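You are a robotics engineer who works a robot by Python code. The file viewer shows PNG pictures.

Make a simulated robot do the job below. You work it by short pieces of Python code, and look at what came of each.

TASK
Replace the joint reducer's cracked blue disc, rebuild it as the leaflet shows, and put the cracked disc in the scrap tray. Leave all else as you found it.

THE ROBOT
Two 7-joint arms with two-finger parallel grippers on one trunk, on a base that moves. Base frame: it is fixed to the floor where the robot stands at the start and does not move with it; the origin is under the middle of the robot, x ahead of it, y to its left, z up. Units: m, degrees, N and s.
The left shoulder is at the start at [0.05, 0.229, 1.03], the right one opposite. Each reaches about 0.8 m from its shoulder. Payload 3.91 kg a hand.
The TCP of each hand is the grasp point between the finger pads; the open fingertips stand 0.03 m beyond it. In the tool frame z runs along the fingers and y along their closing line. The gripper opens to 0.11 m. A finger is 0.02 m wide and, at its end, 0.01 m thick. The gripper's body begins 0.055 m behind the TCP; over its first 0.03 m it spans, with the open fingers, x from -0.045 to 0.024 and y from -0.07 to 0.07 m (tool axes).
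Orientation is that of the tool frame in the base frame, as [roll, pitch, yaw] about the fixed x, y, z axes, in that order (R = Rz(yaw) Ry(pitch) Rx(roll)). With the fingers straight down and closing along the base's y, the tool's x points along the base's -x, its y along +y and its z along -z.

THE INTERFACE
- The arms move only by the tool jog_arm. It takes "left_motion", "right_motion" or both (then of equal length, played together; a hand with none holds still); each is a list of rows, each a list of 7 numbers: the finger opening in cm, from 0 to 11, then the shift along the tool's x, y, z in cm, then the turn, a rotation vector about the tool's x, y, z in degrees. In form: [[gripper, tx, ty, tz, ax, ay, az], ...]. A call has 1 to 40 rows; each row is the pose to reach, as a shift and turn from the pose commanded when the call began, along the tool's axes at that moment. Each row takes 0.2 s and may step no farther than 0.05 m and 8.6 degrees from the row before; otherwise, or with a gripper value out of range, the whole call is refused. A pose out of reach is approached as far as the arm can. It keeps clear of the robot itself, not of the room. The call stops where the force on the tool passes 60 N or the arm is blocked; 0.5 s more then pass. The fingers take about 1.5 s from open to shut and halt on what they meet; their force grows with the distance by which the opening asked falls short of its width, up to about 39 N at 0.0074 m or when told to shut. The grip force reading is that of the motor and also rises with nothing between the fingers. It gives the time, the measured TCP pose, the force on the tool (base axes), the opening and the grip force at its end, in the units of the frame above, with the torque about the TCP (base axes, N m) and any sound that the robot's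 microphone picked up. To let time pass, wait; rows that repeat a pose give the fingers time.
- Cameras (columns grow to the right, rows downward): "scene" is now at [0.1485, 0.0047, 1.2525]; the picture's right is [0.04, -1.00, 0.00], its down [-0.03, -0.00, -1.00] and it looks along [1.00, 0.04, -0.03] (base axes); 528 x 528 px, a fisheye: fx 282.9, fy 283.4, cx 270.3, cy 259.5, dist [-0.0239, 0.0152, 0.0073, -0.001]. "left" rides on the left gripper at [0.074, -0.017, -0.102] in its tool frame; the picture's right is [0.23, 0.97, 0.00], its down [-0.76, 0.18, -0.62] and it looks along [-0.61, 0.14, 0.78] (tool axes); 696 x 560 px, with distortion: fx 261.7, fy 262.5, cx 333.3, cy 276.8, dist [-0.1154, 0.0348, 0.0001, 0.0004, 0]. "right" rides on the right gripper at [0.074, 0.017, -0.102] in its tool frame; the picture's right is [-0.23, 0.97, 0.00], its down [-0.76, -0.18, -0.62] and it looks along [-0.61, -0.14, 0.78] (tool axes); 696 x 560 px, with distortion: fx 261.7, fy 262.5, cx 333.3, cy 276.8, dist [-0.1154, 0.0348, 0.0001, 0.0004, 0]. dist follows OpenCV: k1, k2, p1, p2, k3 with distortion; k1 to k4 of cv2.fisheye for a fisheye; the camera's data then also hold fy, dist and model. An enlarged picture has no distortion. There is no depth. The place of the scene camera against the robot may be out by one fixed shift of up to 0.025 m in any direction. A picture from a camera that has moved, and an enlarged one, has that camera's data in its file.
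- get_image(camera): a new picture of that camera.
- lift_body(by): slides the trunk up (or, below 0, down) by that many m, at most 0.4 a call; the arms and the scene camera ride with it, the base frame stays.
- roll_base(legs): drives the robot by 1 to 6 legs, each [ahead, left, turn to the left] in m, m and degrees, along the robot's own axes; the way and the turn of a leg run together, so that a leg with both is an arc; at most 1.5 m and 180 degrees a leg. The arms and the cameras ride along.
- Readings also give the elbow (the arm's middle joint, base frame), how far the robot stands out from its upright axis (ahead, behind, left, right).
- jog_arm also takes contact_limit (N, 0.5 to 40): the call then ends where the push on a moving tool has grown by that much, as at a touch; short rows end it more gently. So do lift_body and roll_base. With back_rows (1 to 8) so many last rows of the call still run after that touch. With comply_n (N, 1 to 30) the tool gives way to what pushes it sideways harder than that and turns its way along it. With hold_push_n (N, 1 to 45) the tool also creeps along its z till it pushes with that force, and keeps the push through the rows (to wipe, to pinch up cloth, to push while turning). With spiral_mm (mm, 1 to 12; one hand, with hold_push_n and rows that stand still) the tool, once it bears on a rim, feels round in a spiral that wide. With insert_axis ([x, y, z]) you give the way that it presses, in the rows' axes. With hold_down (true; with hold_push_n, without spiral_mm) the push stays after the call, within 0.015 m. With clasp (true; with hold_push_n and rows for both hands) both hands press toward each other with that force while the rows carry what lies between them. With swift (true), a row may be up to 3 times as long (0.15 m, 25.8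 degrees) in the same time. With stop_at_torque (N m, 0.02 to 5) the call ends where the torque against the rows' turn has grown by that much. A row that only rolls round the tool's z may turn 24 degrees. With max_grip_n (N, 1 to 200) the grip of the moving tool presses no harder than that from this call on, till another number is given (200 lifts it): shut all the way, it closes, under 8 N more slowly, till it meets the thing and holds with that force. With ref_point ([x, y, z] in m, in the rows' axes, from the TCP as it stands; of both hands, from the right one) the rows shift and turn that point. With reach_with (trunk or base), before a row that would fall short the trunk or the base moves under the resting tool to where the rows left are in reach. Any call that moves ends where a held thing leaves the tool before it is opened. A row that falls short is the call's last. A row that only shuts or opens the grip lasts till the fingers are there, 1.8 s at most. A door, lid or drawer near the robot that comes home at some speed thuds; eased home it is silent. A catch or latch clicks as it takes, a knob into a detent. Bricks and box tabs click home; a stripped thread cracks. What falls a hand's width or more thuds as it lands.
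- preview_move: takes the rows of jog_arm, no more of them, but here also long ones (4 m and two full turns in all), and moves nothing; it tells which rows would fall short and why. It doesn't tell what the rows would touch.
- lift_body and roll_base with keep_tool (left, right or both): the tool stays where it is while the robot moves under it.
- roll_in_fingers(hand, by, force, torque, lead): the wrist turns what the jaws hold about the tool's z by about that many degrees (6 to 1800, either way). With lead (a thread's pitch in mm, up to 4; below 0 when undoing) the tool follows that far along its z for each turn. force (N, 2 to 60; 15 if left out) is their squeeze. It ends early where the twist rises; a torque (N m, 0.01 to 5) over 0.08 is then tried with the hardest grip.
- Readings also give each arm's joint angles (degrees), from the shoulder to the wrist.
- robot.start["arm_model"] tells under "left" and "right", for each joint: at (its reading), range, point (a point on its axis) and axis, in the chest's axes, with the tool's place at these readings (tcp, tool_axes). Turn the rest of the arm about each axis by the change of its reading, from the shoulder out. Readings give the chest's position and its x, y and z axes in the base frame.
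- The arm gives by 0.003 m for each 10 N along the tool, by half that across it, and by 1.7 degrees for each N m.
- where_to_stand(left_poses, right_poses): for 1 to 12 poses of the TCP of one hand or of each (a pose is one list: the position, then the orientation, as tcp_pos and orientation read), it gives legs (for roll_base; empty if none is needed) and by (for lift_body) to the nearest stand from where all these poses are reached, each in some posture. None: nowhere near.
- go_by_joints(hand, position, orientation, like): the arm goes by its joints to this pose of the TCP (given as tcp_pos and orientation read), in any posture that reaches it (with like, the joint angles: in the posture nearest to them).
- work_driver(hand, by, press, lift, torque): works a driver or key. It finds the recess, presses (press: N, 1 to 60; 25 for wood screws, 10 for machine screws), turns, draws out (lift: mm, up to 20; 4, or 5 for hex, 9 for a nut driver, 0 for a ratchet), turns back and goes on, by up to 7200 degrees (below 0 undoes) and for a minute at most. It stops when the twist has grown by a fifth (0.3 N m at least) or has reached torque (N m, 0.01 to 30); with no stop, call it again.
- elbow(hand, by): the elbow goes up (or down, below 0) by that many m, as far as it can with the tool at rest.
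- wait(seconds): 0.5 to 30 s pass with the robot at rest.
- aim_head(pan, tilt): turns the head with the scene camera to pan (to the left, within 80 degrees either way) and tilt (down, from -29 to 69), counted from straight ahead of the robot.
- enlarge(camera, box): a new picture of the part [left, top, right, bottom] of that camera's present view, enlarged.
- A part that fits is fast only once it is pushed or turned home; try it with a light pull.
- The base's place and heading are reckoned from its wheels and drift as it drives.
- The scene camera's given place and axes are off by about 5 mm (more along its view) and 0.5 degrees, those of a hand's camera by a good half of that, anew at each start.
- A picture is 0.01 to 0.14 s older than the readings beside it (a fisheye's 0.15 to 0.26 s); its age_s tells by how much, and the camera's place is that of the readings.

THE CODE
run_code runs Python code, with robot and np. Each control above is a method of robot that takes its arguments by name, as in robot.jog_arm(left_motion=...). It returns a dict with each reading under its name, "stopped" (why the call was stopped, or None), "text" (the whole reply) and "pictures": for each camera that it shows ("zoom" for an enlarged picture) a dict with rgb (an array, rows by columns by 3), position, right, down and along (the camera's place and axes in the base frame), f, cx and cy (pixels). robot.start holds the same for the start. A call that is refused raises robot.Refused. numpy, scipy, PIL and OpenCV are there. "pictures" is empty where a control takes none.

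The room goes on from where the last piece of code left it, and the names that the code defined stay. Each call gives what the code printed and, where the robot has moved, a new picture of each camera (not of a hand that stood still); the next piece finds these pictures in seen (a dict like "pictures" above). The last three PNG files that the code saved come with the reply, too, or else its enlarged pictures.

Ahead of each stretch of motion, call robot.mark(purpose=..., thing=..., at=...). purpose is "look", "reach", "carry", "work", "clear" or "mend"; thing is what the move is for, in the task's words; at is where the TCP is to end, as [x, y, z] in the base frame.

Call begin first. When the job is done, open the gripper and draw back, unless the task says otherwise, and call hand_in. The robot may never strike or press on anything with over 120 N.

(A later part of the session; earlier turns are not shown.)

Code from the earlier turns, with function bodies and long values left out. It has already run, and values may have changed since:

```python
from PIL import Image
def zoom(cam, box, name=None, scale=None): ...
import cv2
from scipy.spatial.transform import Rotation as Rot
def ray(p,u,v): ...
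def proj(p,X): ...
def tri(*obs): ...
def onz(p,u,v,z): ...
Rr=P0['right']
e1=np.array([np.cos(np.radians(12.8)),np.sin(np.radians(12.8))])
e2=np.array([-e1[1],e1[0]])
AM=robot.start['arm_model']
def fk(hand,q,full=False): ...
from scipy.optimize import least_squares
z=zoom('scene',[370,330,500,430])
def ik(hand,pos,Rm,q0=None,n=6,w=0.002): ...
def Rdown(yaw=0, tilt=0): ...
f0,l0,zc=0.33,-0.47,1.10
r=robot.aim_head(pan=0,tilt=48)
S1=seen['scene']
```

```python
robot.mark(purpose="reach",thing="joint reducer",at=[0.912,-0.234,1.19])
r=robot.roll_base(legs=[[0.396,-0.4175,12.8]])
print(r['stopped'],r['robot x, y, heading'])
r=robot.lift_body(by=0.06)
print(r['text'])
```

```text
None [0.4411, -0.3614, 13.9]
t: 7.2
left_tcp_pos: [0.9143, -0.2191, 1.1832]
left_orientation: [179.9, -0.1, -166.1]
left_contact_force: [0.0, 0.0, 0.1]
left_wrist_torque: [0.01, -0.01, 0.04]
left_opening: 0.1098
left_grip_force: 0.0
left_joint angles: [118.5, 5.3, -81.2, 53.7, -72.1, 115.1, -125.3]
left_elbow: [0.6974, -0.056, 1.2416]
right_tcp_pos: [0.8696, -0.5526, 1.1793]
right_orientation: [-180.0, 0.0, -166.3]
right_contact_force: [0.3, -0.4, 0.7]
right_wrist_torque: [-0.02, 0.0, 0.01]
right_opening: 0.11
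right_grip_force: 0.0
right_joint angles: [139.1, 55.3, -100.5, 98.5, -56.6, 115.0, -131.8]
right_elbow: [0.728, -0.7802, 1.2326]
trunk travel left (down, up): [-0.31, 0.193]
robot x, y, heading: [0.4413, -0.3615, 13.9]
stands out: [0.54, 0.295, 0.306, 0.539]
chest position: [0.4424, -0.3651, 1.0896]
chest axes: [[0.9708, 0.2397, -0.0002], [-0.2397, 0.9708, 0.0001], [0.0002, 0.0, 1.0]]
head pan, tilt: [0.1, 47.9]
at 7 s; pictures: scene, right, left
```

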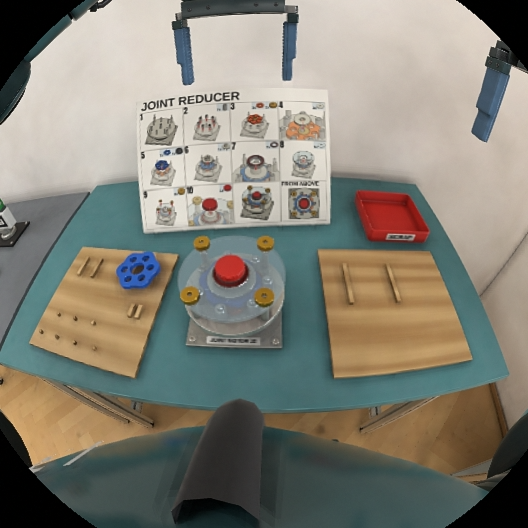

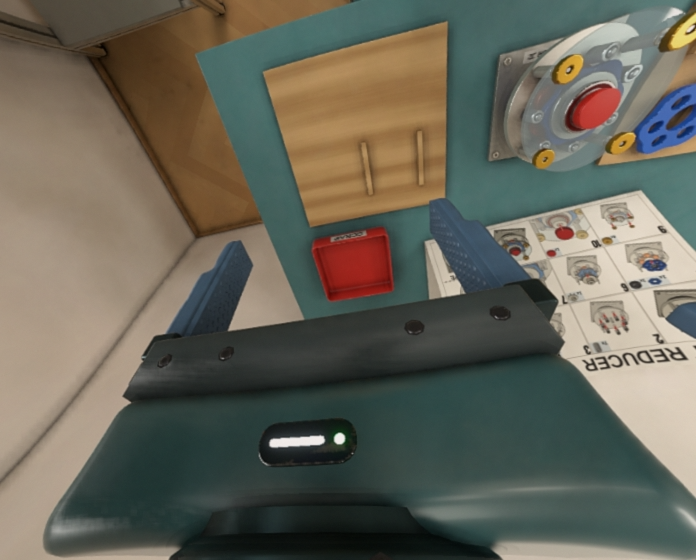

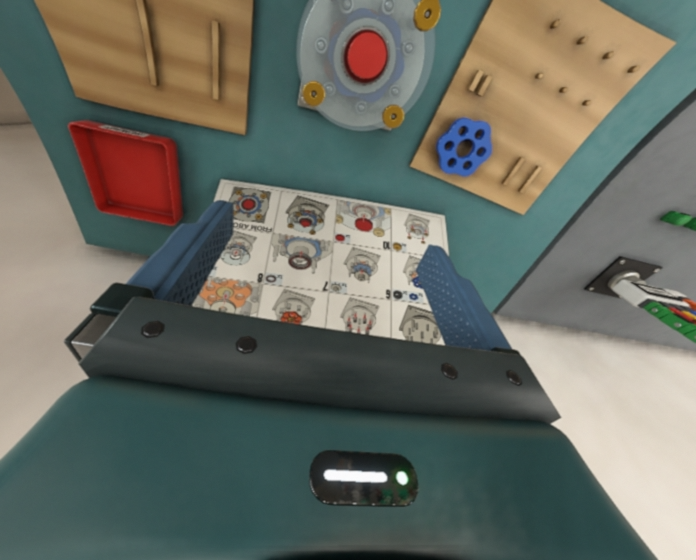

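```python
V1=dict(seen)
ZS=zoom('scene',[172,228,292,348],'a.png',2)
ZR=zoom('right',[490,0,696,180],'b.png',1.5)
ZL=zoom('left',[280,0,460,140],'c.png',1.5)
for p in (ZS,ZR,ZL): print({a:b for a,b in p.items() if a!='rgb'},p['rgb'].shape)
```

```text
{'position': array([ 0.5659, -0.3341,  1.2201]), 'right': array([ 0.2408, -0.9706, -0.0001]), 'down': array([-0.7199, -0.1786, -0.6707]), 'along': array([ 0.651 ,  0.1616, -0.7417]), 'f': 1156.3, 'cx': 435.8, 'cy': 135.5, 'age_s': 0.192} (528, 528, 3)
{'position': array([ 0.7922, -0.5528,  1.2825]), 'right': array([-0.0128,  0.9999, -0.0008]), 'down': array([0.7823, 0.0104, 0.6228]), 'along': array([ 0.6227,  0.0074, -0.7824]), 'f': 724.3, 'cx': -401.7, 'cy': 843.8, 'age_s': 0.108} (562, 696, 3)
{'position': array([ 0.8461, -0.2517,  1.2856]), 'right': array([-0.4556,  0.8902, -0.0004]), 'down': array([0.696 , 0.3564, 0.6234]), 'along': array([ 0.555 ,  0.2838, -0.7819]), 'f': 896.1, 'cx': 209.3, 'cy': 1044.6, 'age_s': 0.111} (562, 696, 3)
at 7 s; pictures: a.png, b.png, c.png
```

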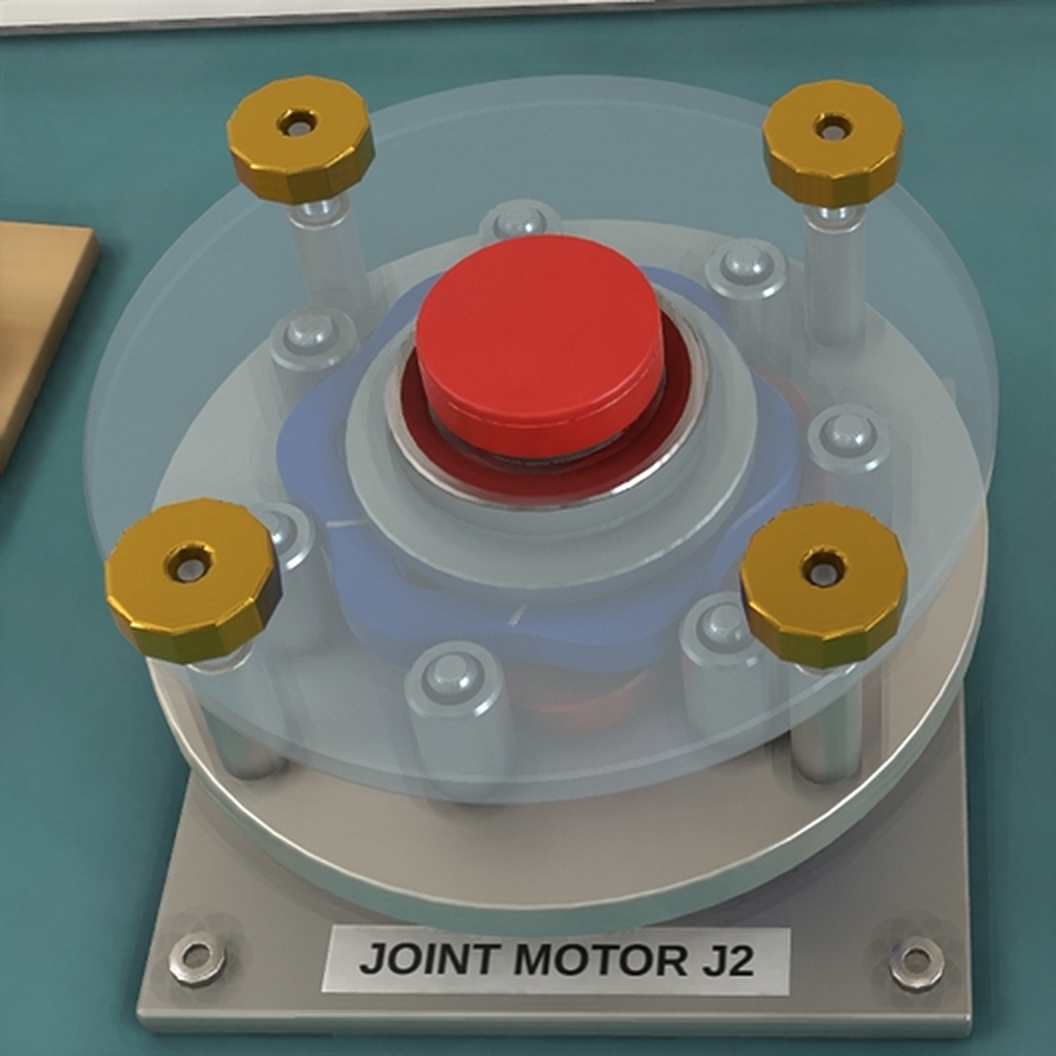

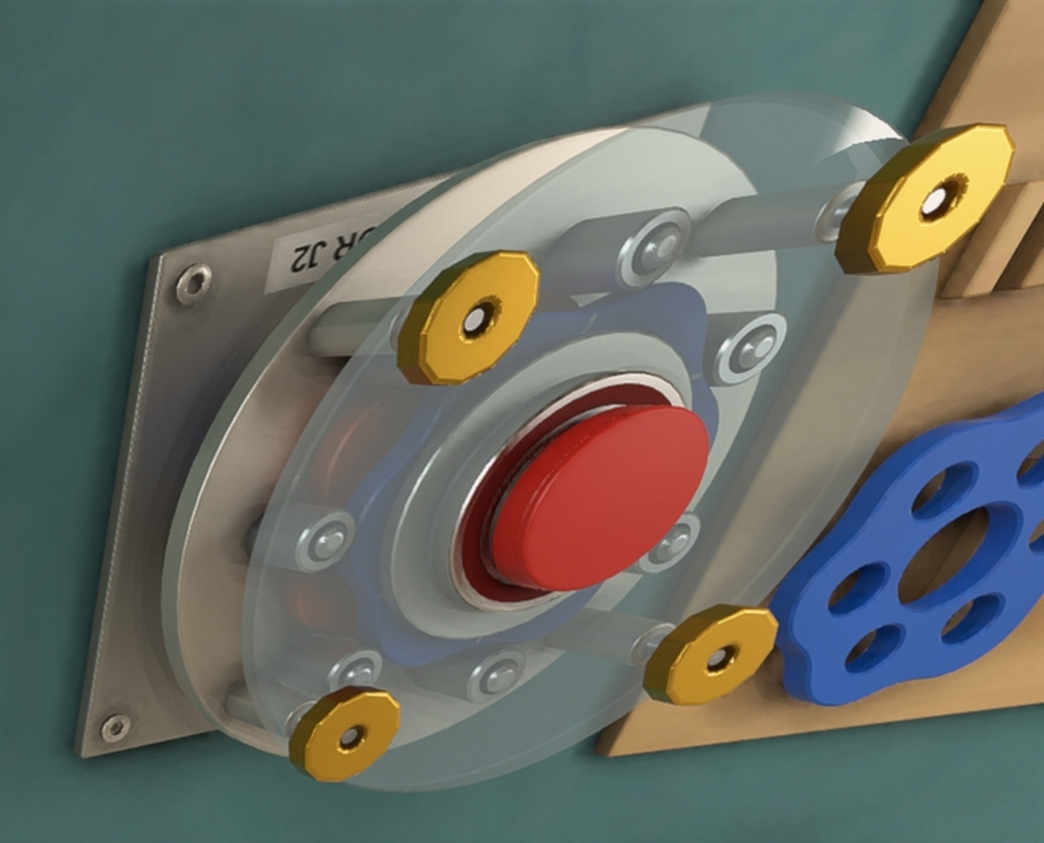

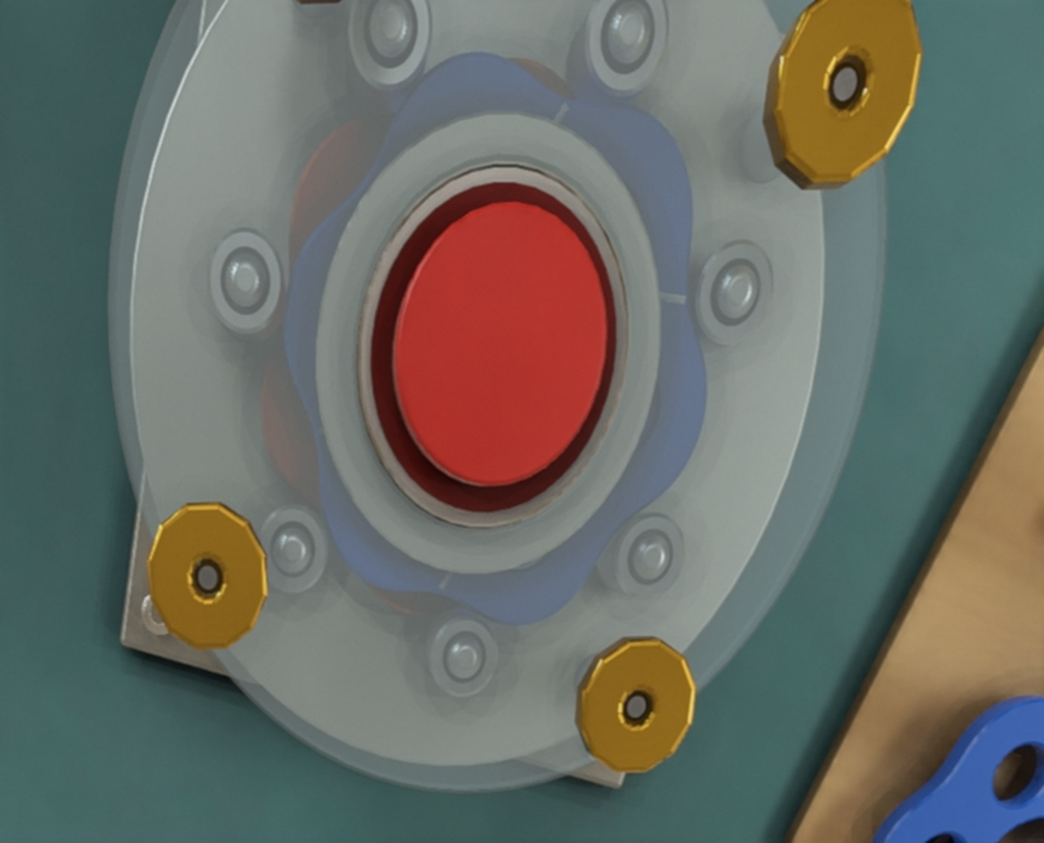

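```python
zoom('scene',[138,135,236,233],'a.png',2)
zoom('scene',[230,130,330,230],'b.png',2)
zoom('scene',[225,88,330,190],'c.png',2)
```

```text
at 7 s; pictures: a.png, b.png, c.png
```

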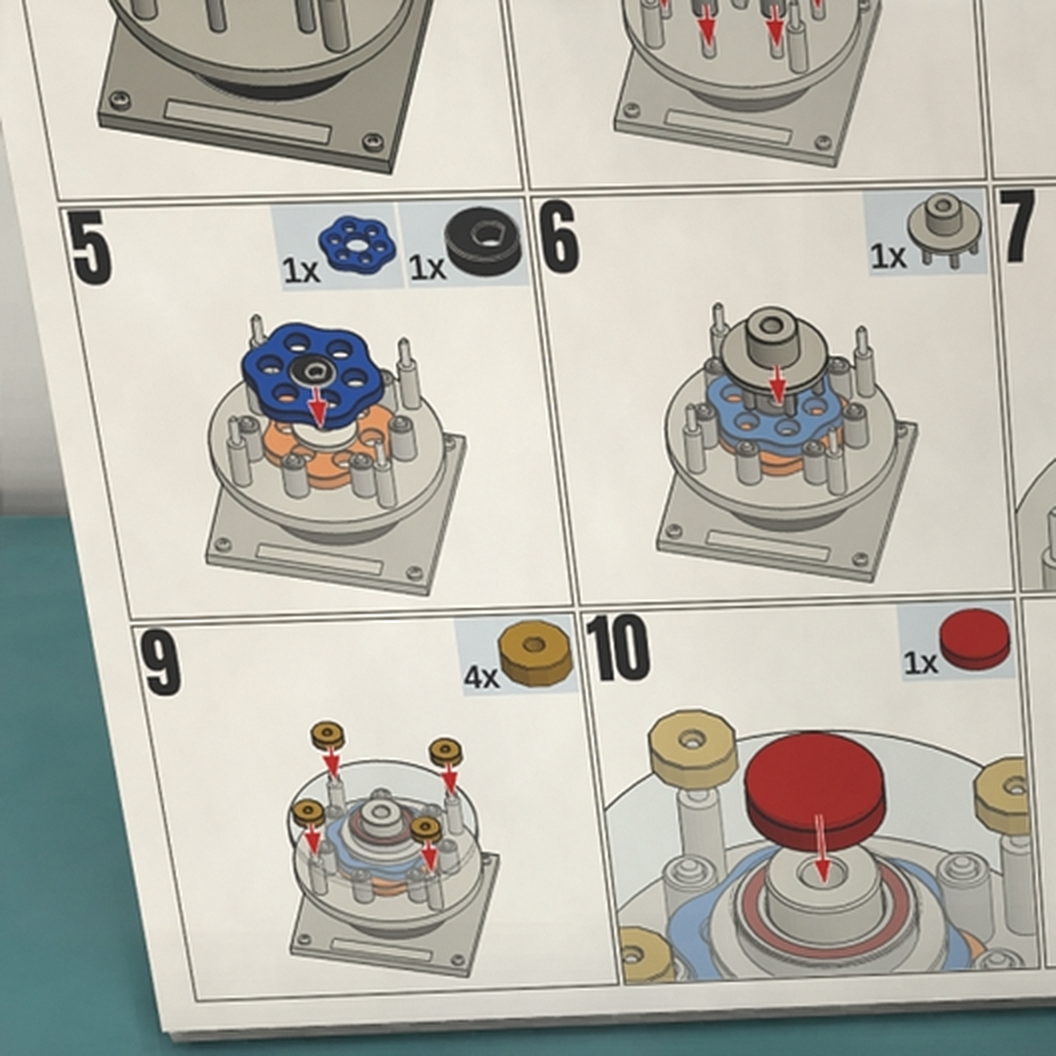

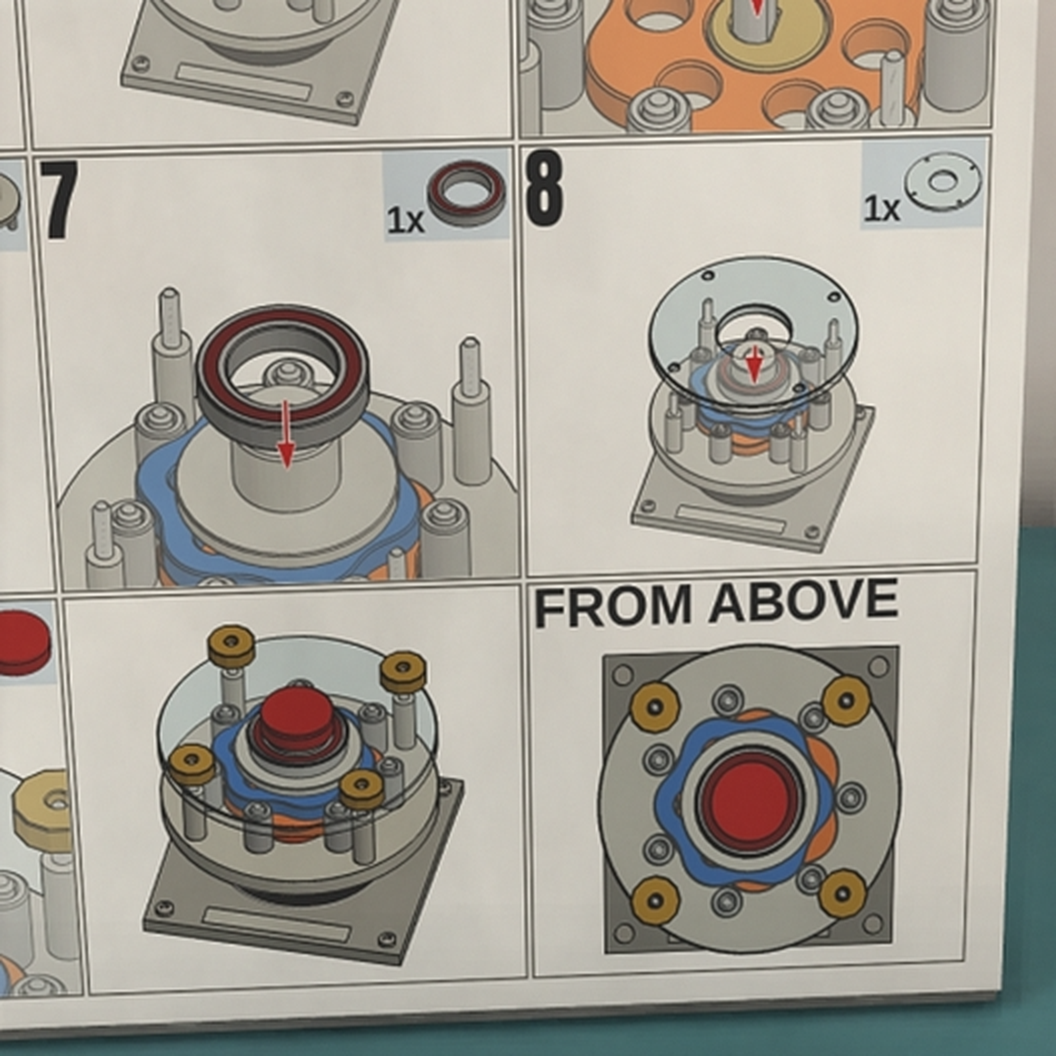

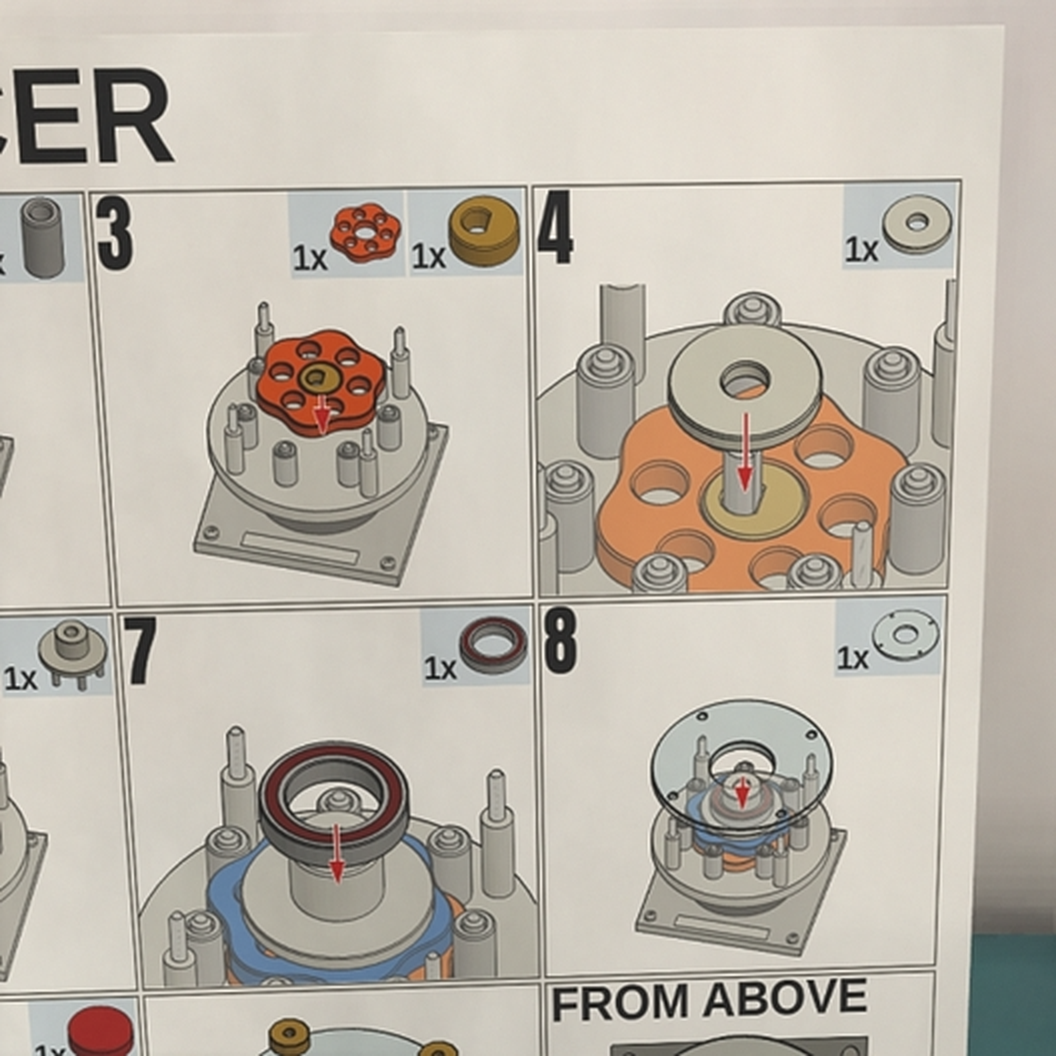

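```python
ST=r
H=np.radians(13.87)
RW=Rot.from_euler('z',H).as_matrix();OW=np.array([0.4424,-0.3651,0])
toW=lambda X:(np.array(X)-OW)@RW
toB=lambda X:np.array(X)@RW.T+OW
obsS=dict(FL=(300,130),FR=(833,131),NL=(192,570),NR=(823,573),p0=(846,430),p1=(748,262),p2=(522,220),p3=(306,330),p5=(451,668),p6=(724,620),bNR=(916,961),cap=(539,325))
obsR=dict(NR=(476,320),NL=(934,202),FR=(349,738),FL=(718,658),p5=(659,243),p4=(760,348),p3=(676,542),p2=(499,678),p1=(358,673),p0=(327,541),bNR=(194,283),cap=(613,498))
obsL=dict(NL=(845,84),FL=(637,707),FR=(208,577),p5=(628,33),p4=(738,290),p3=(651,556),p2=(463,659),p1=(292,549),p0=(244,279),p6=(390,28),cap=(504,343))
def px(u,v,s): return ((u+0.5)/s-0.5,(v+0.5)/s-0.5)
for k in obsR:
    if k in obsL:
        X,e=tri((ZR,*px(*obsR[k],1.5)),(ZL,*px(*obsL[k],1.5)));s=''
        if k in obsS:
            o,d=ray(ZS,*px(*obsS[k],2));s=(np.eye(3)-np.outer(d,d))@(X-o)@RW
        print(k,toW(X),e,s)
```

```text
NL [0.3406 0.0934 0.9271] [0.0004, 0.0004] [ 0.0087 -0.012   0.0018]
FR [ 0.4373 -0.0057  0.9275] [0.0004, 0.0004] [ 0.0056 -0.0137  0.0054]
FL [0.4386 0.0931 0.9259] [0.0003, 0.0003] [ 0.0075 -0.0127  0.0031]
p5 [0.3375 0.0561 0.9004] [0.0003, 0.0003] [ 0.0065 -0.0129  0.0014]
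p4 [0.3665 0.0913 0.9017] [0.0001, 0.0001] 
p3 [0.4116 0.0909 0.9009] [0.0005, 0.0005] [ 0.008  -0.0137  0.0024]
p2 [0.4401 0.055  0.9   ] [0.0006, 0.0006] [ 0.0067 -0.0133  0.0036]
p1 [0.4286 0.0109 0.9006] [0.001, 0.001] [ 0.0059 -0.0135  0.0044]
p0 [ 0.3879 -0.0088  0.9012] [0.0004, 0.0004] [ 0.0061 -0.0143  0.0045]
cap [0.3877 0.0442 0.9286] [0.0, 0.0] [ 0.0062 -0.0126  0.003 ]
at 7 s; pictures: none, as the robot has not moved
```

```python
CAL={c:np.zeros(6) for c in ('scene','left','right')}   # shift (cam axes), rotvec (cam axes)
def camW(p,cal):
    Rc=np.stack([p['right'],p['down'],p['along']],1)
    U,_,Vt=np.linalg.svd(Rc);Rc=U@Vt
    pos=np.array(p['position'])+Rc@cal[:3];Rc=Rc@Rot.from_rotvec(cal[3:]).as_matrix()
    q=dict(p);Rw=RW.T@Rc
    q.update(position=toW(pos),right=Rw[:,0],down=Rw[:,1],along=Rw[:,2]);return q
def C(p,c): return camW(p,CAL[c])
OBS=[]  # (cam, pic, {name:(u,v)})
def addobs(c,p,d,s): OBS.append((c,p,{k:px(*v,s) for k,v in d.items()}))
addobs('scene',ZS,obsS,2);addobs('right',ZR,obsR,1.5);addobs('left',ZL,obsL,1.5)
G=dict(cx=.389,cy=.044,yaw=0.,rs=.07,zs=.927,rp=.052,zp=.901,zc=.929)
def model(G):
    M={}
    for k,a in dict(FL=45,NL=135,NR=225,FR=315).items():
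        t=np.radians(a)+G['yaw'];M[k]=np.array([G['cx']+G['rs']*np.cos(t),G['cy']+G['rs']*np.sin(t),G['zs']])
    for i in range(7):
        t=np.radians(-90+i*360/7)+G['yaw'];M['p%d'%i]=np.array([G['cx']+G['rp']*np.cos(t),G['cy']+G['rp']*np.sin(t),G['zp']])
    M['cap']=np.array([G['cx'],G['cy'],G['zc']]);return M
FREE={}
EXTRA=[]
def bundle(verbose=True):
    gk=list(G);M0=model(G)
    names={}
    for c,p,d in OBS:
        for k in d:
            if k not in M0: names.setdefault(k,[]).append((C(p,c),*d[k]))
    names={k:v for k,v in names.items() if len(v)>1};fk_=list(names)
    x0=np.r_[[G[k] for k in gk],np.concatenate([CAL[c] for c in CAL]),np.zeros(6*len(OBS)),np.concatenate([tri(*names[k])[0] for k in fk_]) if fk_ else []]
    n1=len(gk);n2=n1+18;n3=n2+6*len(OBS)
    def res(x,out=False):
        g=dict(zip(gk,x[:n1]));cal=dict(zip(CAL,x[n1:n2].reshape(3,6)));nz=x[n2:n3].reshape(-1,6)
        M=model(g);M.update(zip(fk_,x[n3:].reshape(-1,3)));R=[];rep=[]
        for (c,p,d),e in zip(OBS,nz):
            q=camW(p,cal[c]+e);ks=[k for k in d if k in M]
            dd=proj(q,[M[k] for k in ks])-np.array([d[k] for k in ks]);R.append(dd.ravel()/1.0);rep.append((c,np.abs(dd).max().round(1),ks[np.abs(dd).max(1).argmax()]))
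            R.append(e/np.r_[[.0003]*3,[.0012]*3])
        R.append(cal['scene']/np.r_[[.015]*3,[.007]*3])
        for c in ('left','right'): R.append(cal[c]/np.r_[.002,.002,.003,[.004]*3])
        for f in EXTRA: R.append(np.atleast_1d(f(g,M,cal)))
        return (g,cal,M,rep) if out else np.concatenate(R)
    s=least_squares(res,x0,x_scale=0.001,loss='soft_l1',f_scale=2)
    g,cal,M,rep=res(s.x,True);G.update(g);CAL.update(cal);FREE.update({k:M[k] for k in fk_})
    if verbose:
        cov=np.linalg.pinv(s.jac.T@s.jac);sd=np.sqrt(np.diag(cov))
        print({k:(round(float(v),4),round(float(e),4)) for k,v,e in zip(gk,s.x,sd)});print({c:(v[:3].round(4),np.degrees(v[3:]).round(2)) for c,v in CAL.items()});print(rep)
bundle()
def circ(c,r,z,n=90):
    t=np.linspace(0,2*np.pi,n);return np.stack([c[0]+r*np.cos(t),c[1]+r*np.sin(t),np.full(n,z)],1)
def overlay(p,c,curves,name,s=2):
    im=cv2.resize(p['rgb'],None,fx=s,fy=s,interpolation=cv2.INTER_CUBIC);q=C(p,c)
    cols=[(255,0,0),(0,255,0),(255,255,0),(255,0,255),(0,255,255),(255,255,255)]
    for i,cv in enumerate(curves):
        uv=(proj(q,cv)+0.5)*s-0.5
        for u,v in uv:
            if abs(u)<1e4 and abs(v)<1e4: cv2.circle(im,(int(round(u*8)),int(round(v*8))),9,cols[i%6],-1,cv2.LINE_AA,3)
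    Image.fromarray(im).save(name)
def fitcirc(obs,c0=None,r0=.03,z0=.9,fix=()):
    # obs: list of (corrected cam, [(u,v)..]); horizontal circle
    x0=np.array([*(c0 if c0 is not None else (G['cx'],G['cy'])),r0,z0]);idx=[i for i,k in enumerate('xyrz') if k not in fix]
    rays=[ray(q,u,v) for q,pts in obs for u,v in pts]
    def res(y):
        x=x0.copy();x[idx]=y
        return [np.linalg.norm((o+d*(x[3]-o[2])/d[2])[:2]-x[:2])-x[2] for o,d in rays]
    s=least_squares(res,x0[idx],x_scale=.001);x=x0.copy();x[idx]=s.x
    return x,np.abs(s.fun).max().round(5)
qs=C(ZS,'scene');P2=lambda l:[px(u,v,2) for u,v in l];P15=lambda l:[px(u,v,1.5) for u,v in l]
print('cover top',fitcirc([(qs,P2([(580,75),(84,440),(998,395),(560,783),(200,195)]))],fix='xy'))
print('base top',fitcirc([(qs,P2([(570,908),(988,540),(570,220),(190,742),(900,770)]))],fix='xy'))
print('cap top',fitcirc([(qs,P2([(545,236),(417,330),(661,320),(535,416)]))],fix='xy'))
print('bearing top',fitcirc([(qs,P2([(386,395),(709,380),(545,507),(440,478),(660,465)]))],fix='xy'))
print('flange top',fitcirc([(qs,P2([(346,440),(756,420),(545,588),(410,545),(700,530)]))],fix='xy'))
M=model(G)
print('nut NR',fitcirc([(qs,P2([(823,503),(741,575),(907,575),(822,639)]))],c0=M['NR'][:2],fix='xy'))
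print('nut FR',fitcirc([(qs,P2([(833,80),(763,130),(903,130),(833,179)]))],c0=M['FR'][:2],fix='xy'))
print(FREE)
```

```text
{'cx': (0.3887, 0.0022), 'cy': (0.0449, 0.0027), 'yaw': (-0.0097, 0.003), 'rs': (0.069, 0.0008), 'zs': (0.9283, 0.0049), 'rp': (0.0521, 0.0006), 'zp': (0.9024, 0.0051), 'zc': (0.9304, 0.0048)}
{'scene': (array([ 0.0102, -0.0064,  0.0007]), array([0.28, 0.29, 0.08])), 'left': (array([ 0.0003, -0.0008,  0.0024]), array([0.13, 0.15, 0.09])), 'right': (array([-0.0001,  0.0008, -0.0022]), array([-0.16,  0.03, -0.03]))}
[('scene', np.float64(2.5), 'p3'), ('right', np.float64(2.4), 'cap'), ('left', np.float64(4.2), 'cap')]
cover top (array([0.3887, 0.0449, 0.0788, 0.9159]), np.float64(0.00276))
base top (array([0.3887, 0.0449, 0.0783, 0.8736]), np.float64(0.00184))
cap top (array([0.3887, 0.0449, 0.0203, 0.9305]), np.float64(0.00042))
bearing top (array([0.3887, 0.0449, 0.0276, 0.9161]), np.float64(0.00088))
flange top (array([0.3887, 0.0449, 0.0358, 0.905 ]), np.float64(0.00103))
nut NR (array([ 0.3395, -0.0034,  0.0128,  0.929 ]), np.float64(0.00044))
nut FR (array([ 0.437 , -0.0044,  0.0129,  0.9293]), np.float64(0.00013))
{'bNR': array([ 0.323 , -0.0194,  0.8304])}
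at 7 s; pictures: none, as the robot has not moved
```

```python
ZS2=zoom('scene',[25,235,185,385],'a.png',2)
ZL2=zoom('left',[405,0,680,220],'b.png',1.5)
ZS3=zoom('scene',[305,180,510,385],'c.png',2)
```

```text
at 7 s; pictures: a.png, b.png, c.png
```

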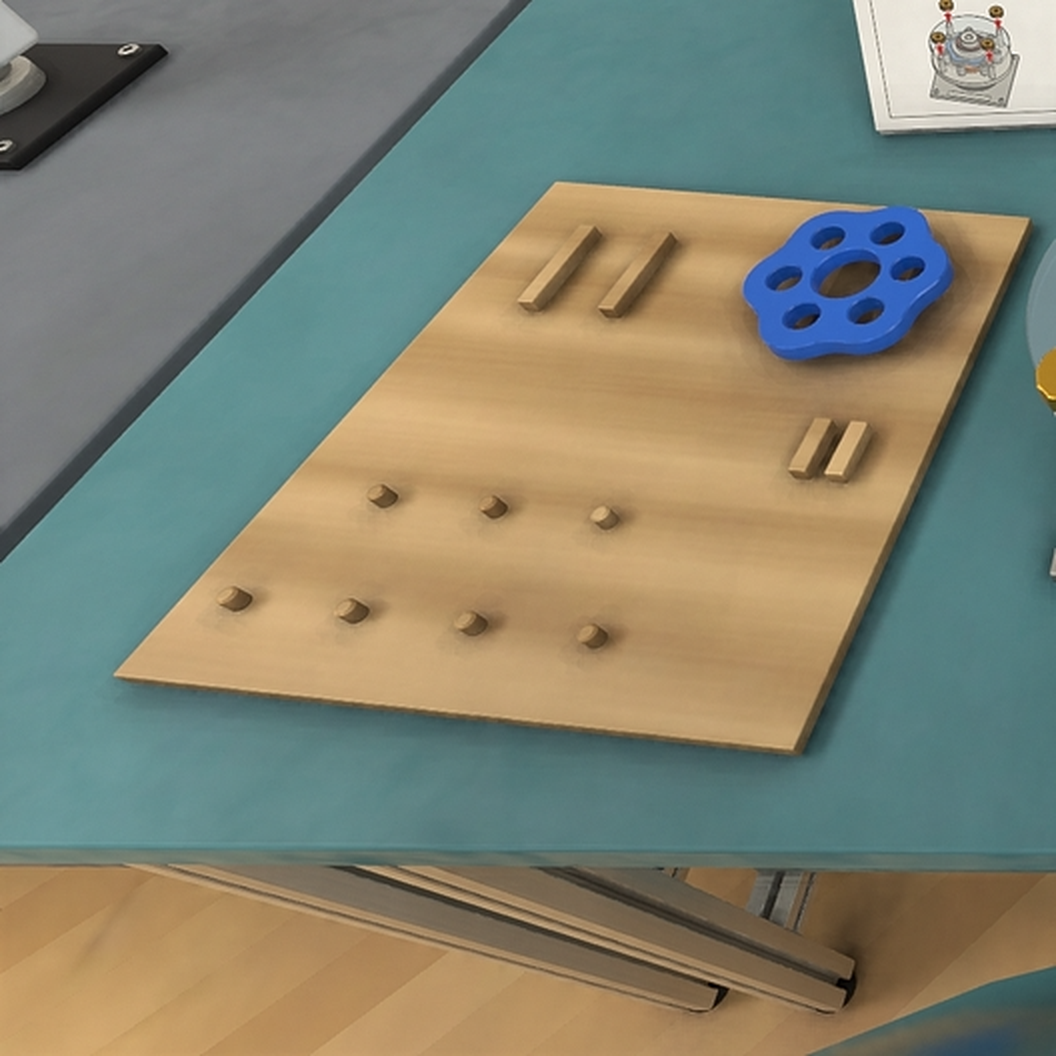

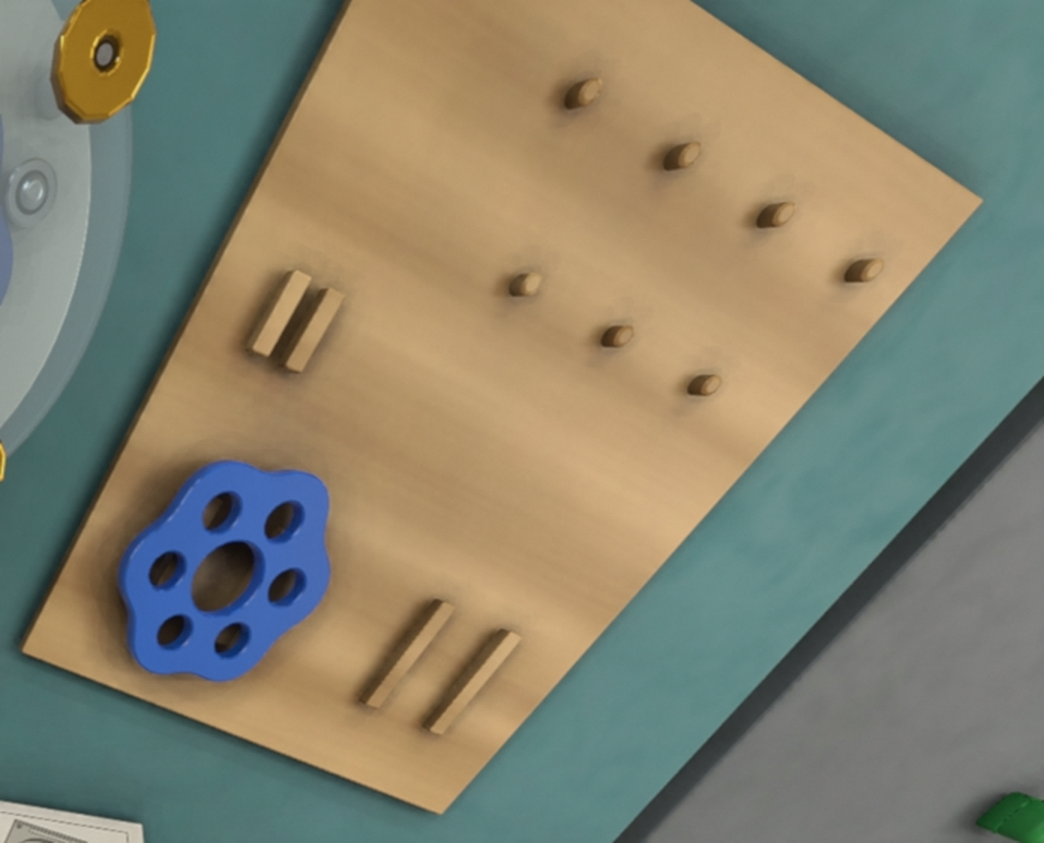

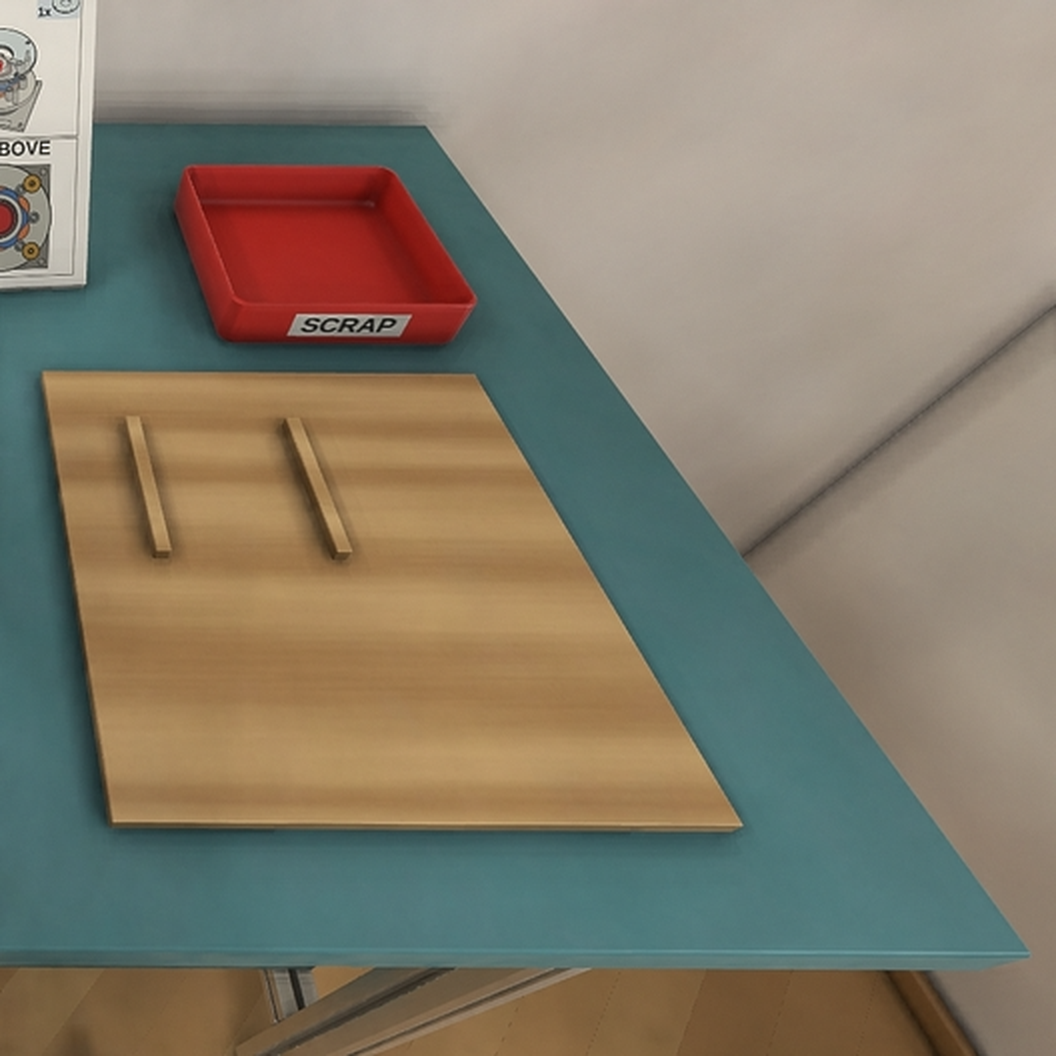

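```python
ZR2=zoom('right',[190,0,510,310],'a.png',1.5)
ZL3=zoom('left',[410,95,520,190],'b.png',1.5)
ZS4=zoom('scene',[95,235,183,323],'c.png',2)
```

```text
at 7 s; pictures: a.png, b.png, c.png
```

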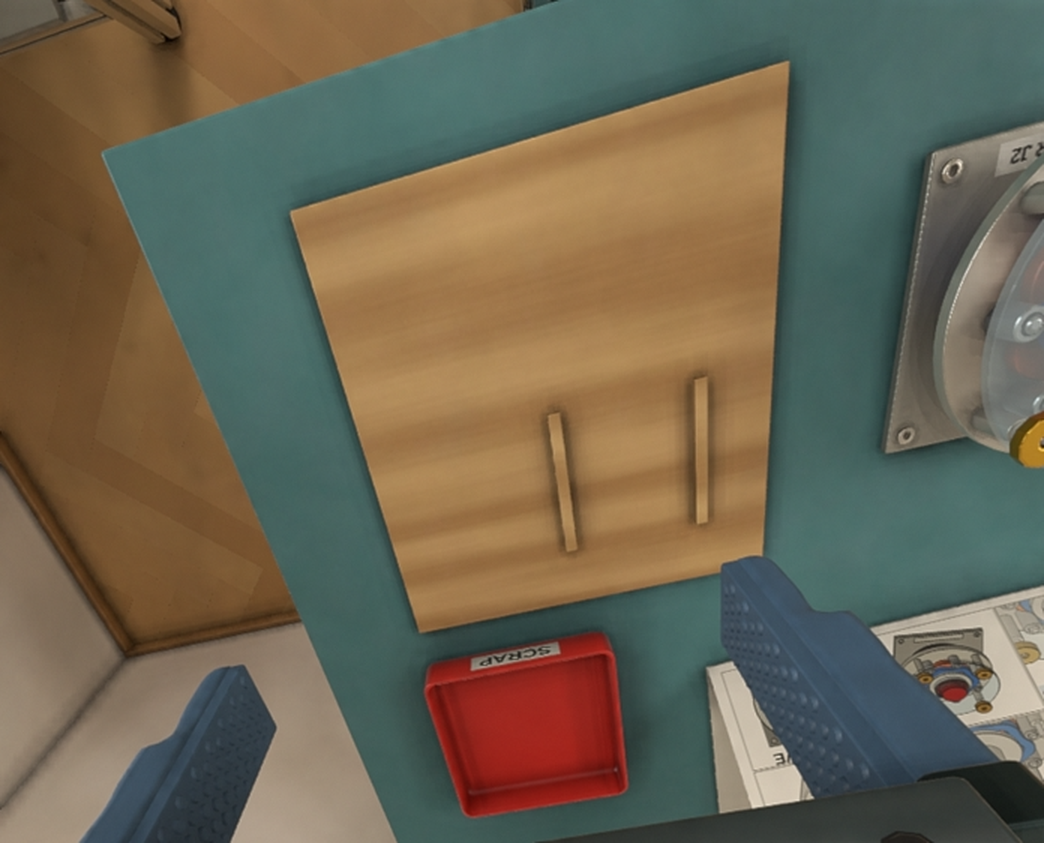

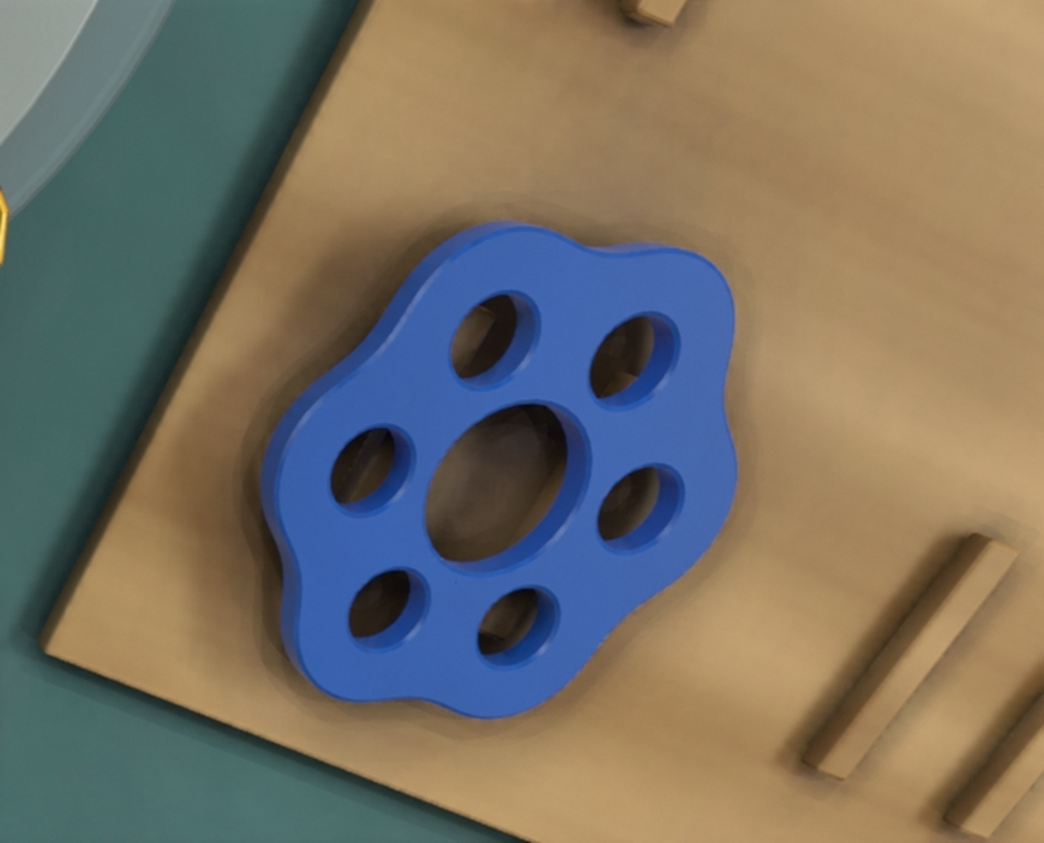

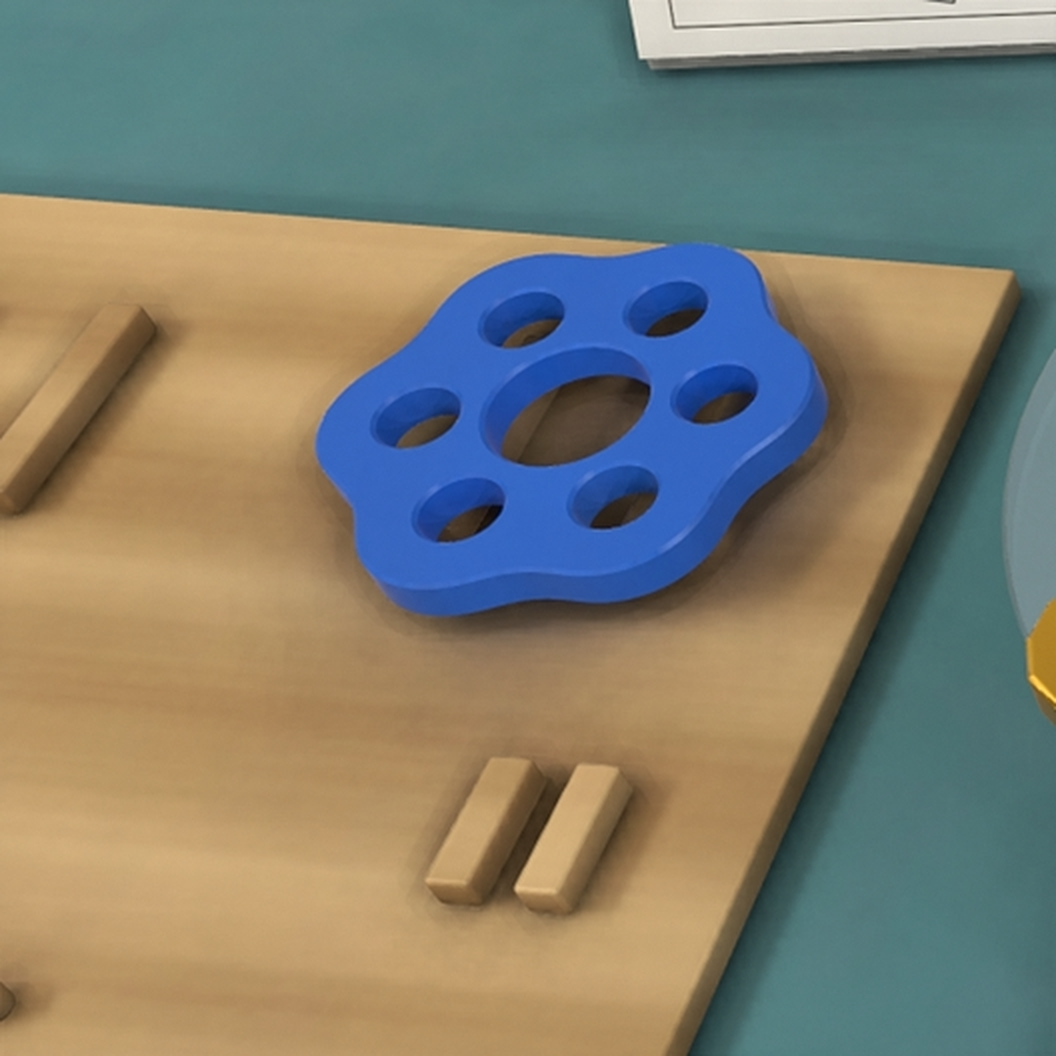

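```python
addobs('scene',ZS2,dict(lbNL=(114,675),lbFL=(556,182),lbFR=(1030,218),lbNR=(798,749),g1=(588,635),g2=(466,622),g3=(345,609),g4=(227,597),g5=(601,516),g6=(489,505),g7=(377,494)),2)
addobs('left',ZL2,dict(lbNL=(983,201),lbFL=(442,813),lbFR=(24,651),g1=(593,89),g2=(691,153),g3=(786,212),g4=(875,268),g5=(533,282),g6=(625,335),g7=(712,384),NL=(105,53),p4=(31,192)),1.5)
addobs('scene',ZS3,dict(rbNL=(111,823),rbNR=(743,826),rbFR=(476,375),rbFL=(43,372),tNR=(1029,953),ra=(161,551),rb=(133,417),rc=(343,551),rd=(293,418)),2)
addobs('right',ZR2,dict(rbNL=(790,61),rbNR=(291,212),rbFR=(420,632),tNR=(104,152),ra=(701,378),rb=(702,523),rc=(554,414),rd=(572,550),bNR=(952,170),p0=(1030,323)),1.5)
addobs('left',ZL3,dict(d0=(508,487),d1=(494,339),d2=(635,360),d3=(641,508),d4=(518,626),d5=(389,609),d6=(372,470),lbFR=(46,651)),1.5)
addobs('scene',ZS4,dict(d0=(566,406),d1=(614,497),d2=(459,510),d3=(416,417),d4=(521,319),d5=(666,308),d6=(715,394),lbFR=(1015,271)),2)
EXTRA.append(lambda g,M,cal:[(M[k][2]-M['lbFR'][2])/.0003 for k in ('lbNL','lbFL','rbNL','rbNR','rbFR')])
bundle()
for k,v in FREE.items(): print(k,v)
```

```text
{'cx': (0.389, 0.0022), 'cy': (0.0459, 0.0026), 'yaw': (-0.0097, 0.0031), 'rs': (0.0692, 0.0008), 'zs': (0.9265, 0.0047), 'rp': (0.0523, 0.0006), 'zp': (0.9004, 0.005), 'zc': (0.9286, 0.0047)}
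{'scene': (array([ 0.0085, -0.0056,  0.0013]), array([0.27, 0.37, 0.07])), 'left': (array([ 0.0003, -0.001 ,  0.0027]), array([0.05, 0.28, 0.16])), 'right': (array([-0.0001,  0.0009, -0.0026]), array([-0.17, -0.  , -0.06]))}
[('scene', np.float64(2.4), 'p5'), ('right', np.float64(2.4), 'cap'), ('left', np.float64(4.3), 'cap'), ('scene', np.float64(0.7), 'g1'), ('left', np.float64(1.1), 'p4'), ('scene', np.float64(0.8), 'rbNL'), ('right', np.float64(1.5), 'p0'), ('left', np.float64(0.4), 'd4'), ('scene', np.float64(0.8), 'lbFR')]
bNR [ 0.323  -0.0186  0.8283]
lbNL [0.2762 0.4591 0.8256]
lbFL [0.5349 0.432  0.8256]
lbFR [0.5088 0.1729 0.8256]
g1 [0.2879 0.2872 0.8328]
g2 [0.293  0.3352 0.8324]
g3 [0.2978 0.3832 0.8329]
g4 [0.3027 0.4313 0.833 ]
g5 [0.3364 0.3063 0.8325]
g6 [0.3415 0.3545 0.8323]
g7 [0.3464 0.4027 0.8322]
rbNL [ 0.2623 -0.1028  0.8255]
rbNR [ 0.26   -0.363   0.8256]
rbFR [ 0.5193 -0.3657  0.8256]
tNR [ 0.2148 -0.4501  0.8191]
ra [ 0.3899 -0.1485  0.8318]
rb [ 0.4788 -0.1502  0.8335]
rc [ 0.3889 -0.2391  0.8331]
rd [ 0.4775 -0.2403  0.8338]
d0 [0.4554 0.2437 0.8437]
d1 [0.433  0.2271 0.8434]
d2 [0.4299 0.2553 0.8434]
d3 [0.4527 0.2719 0.8436]
d4 [0.4784 0.2604 0.8436]
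d5 [0.4815 0.2325 0.8435]
d6 [0.4589 0.2159 0.8432]
at 7 s; pictures: none, as the robot has not moved
```

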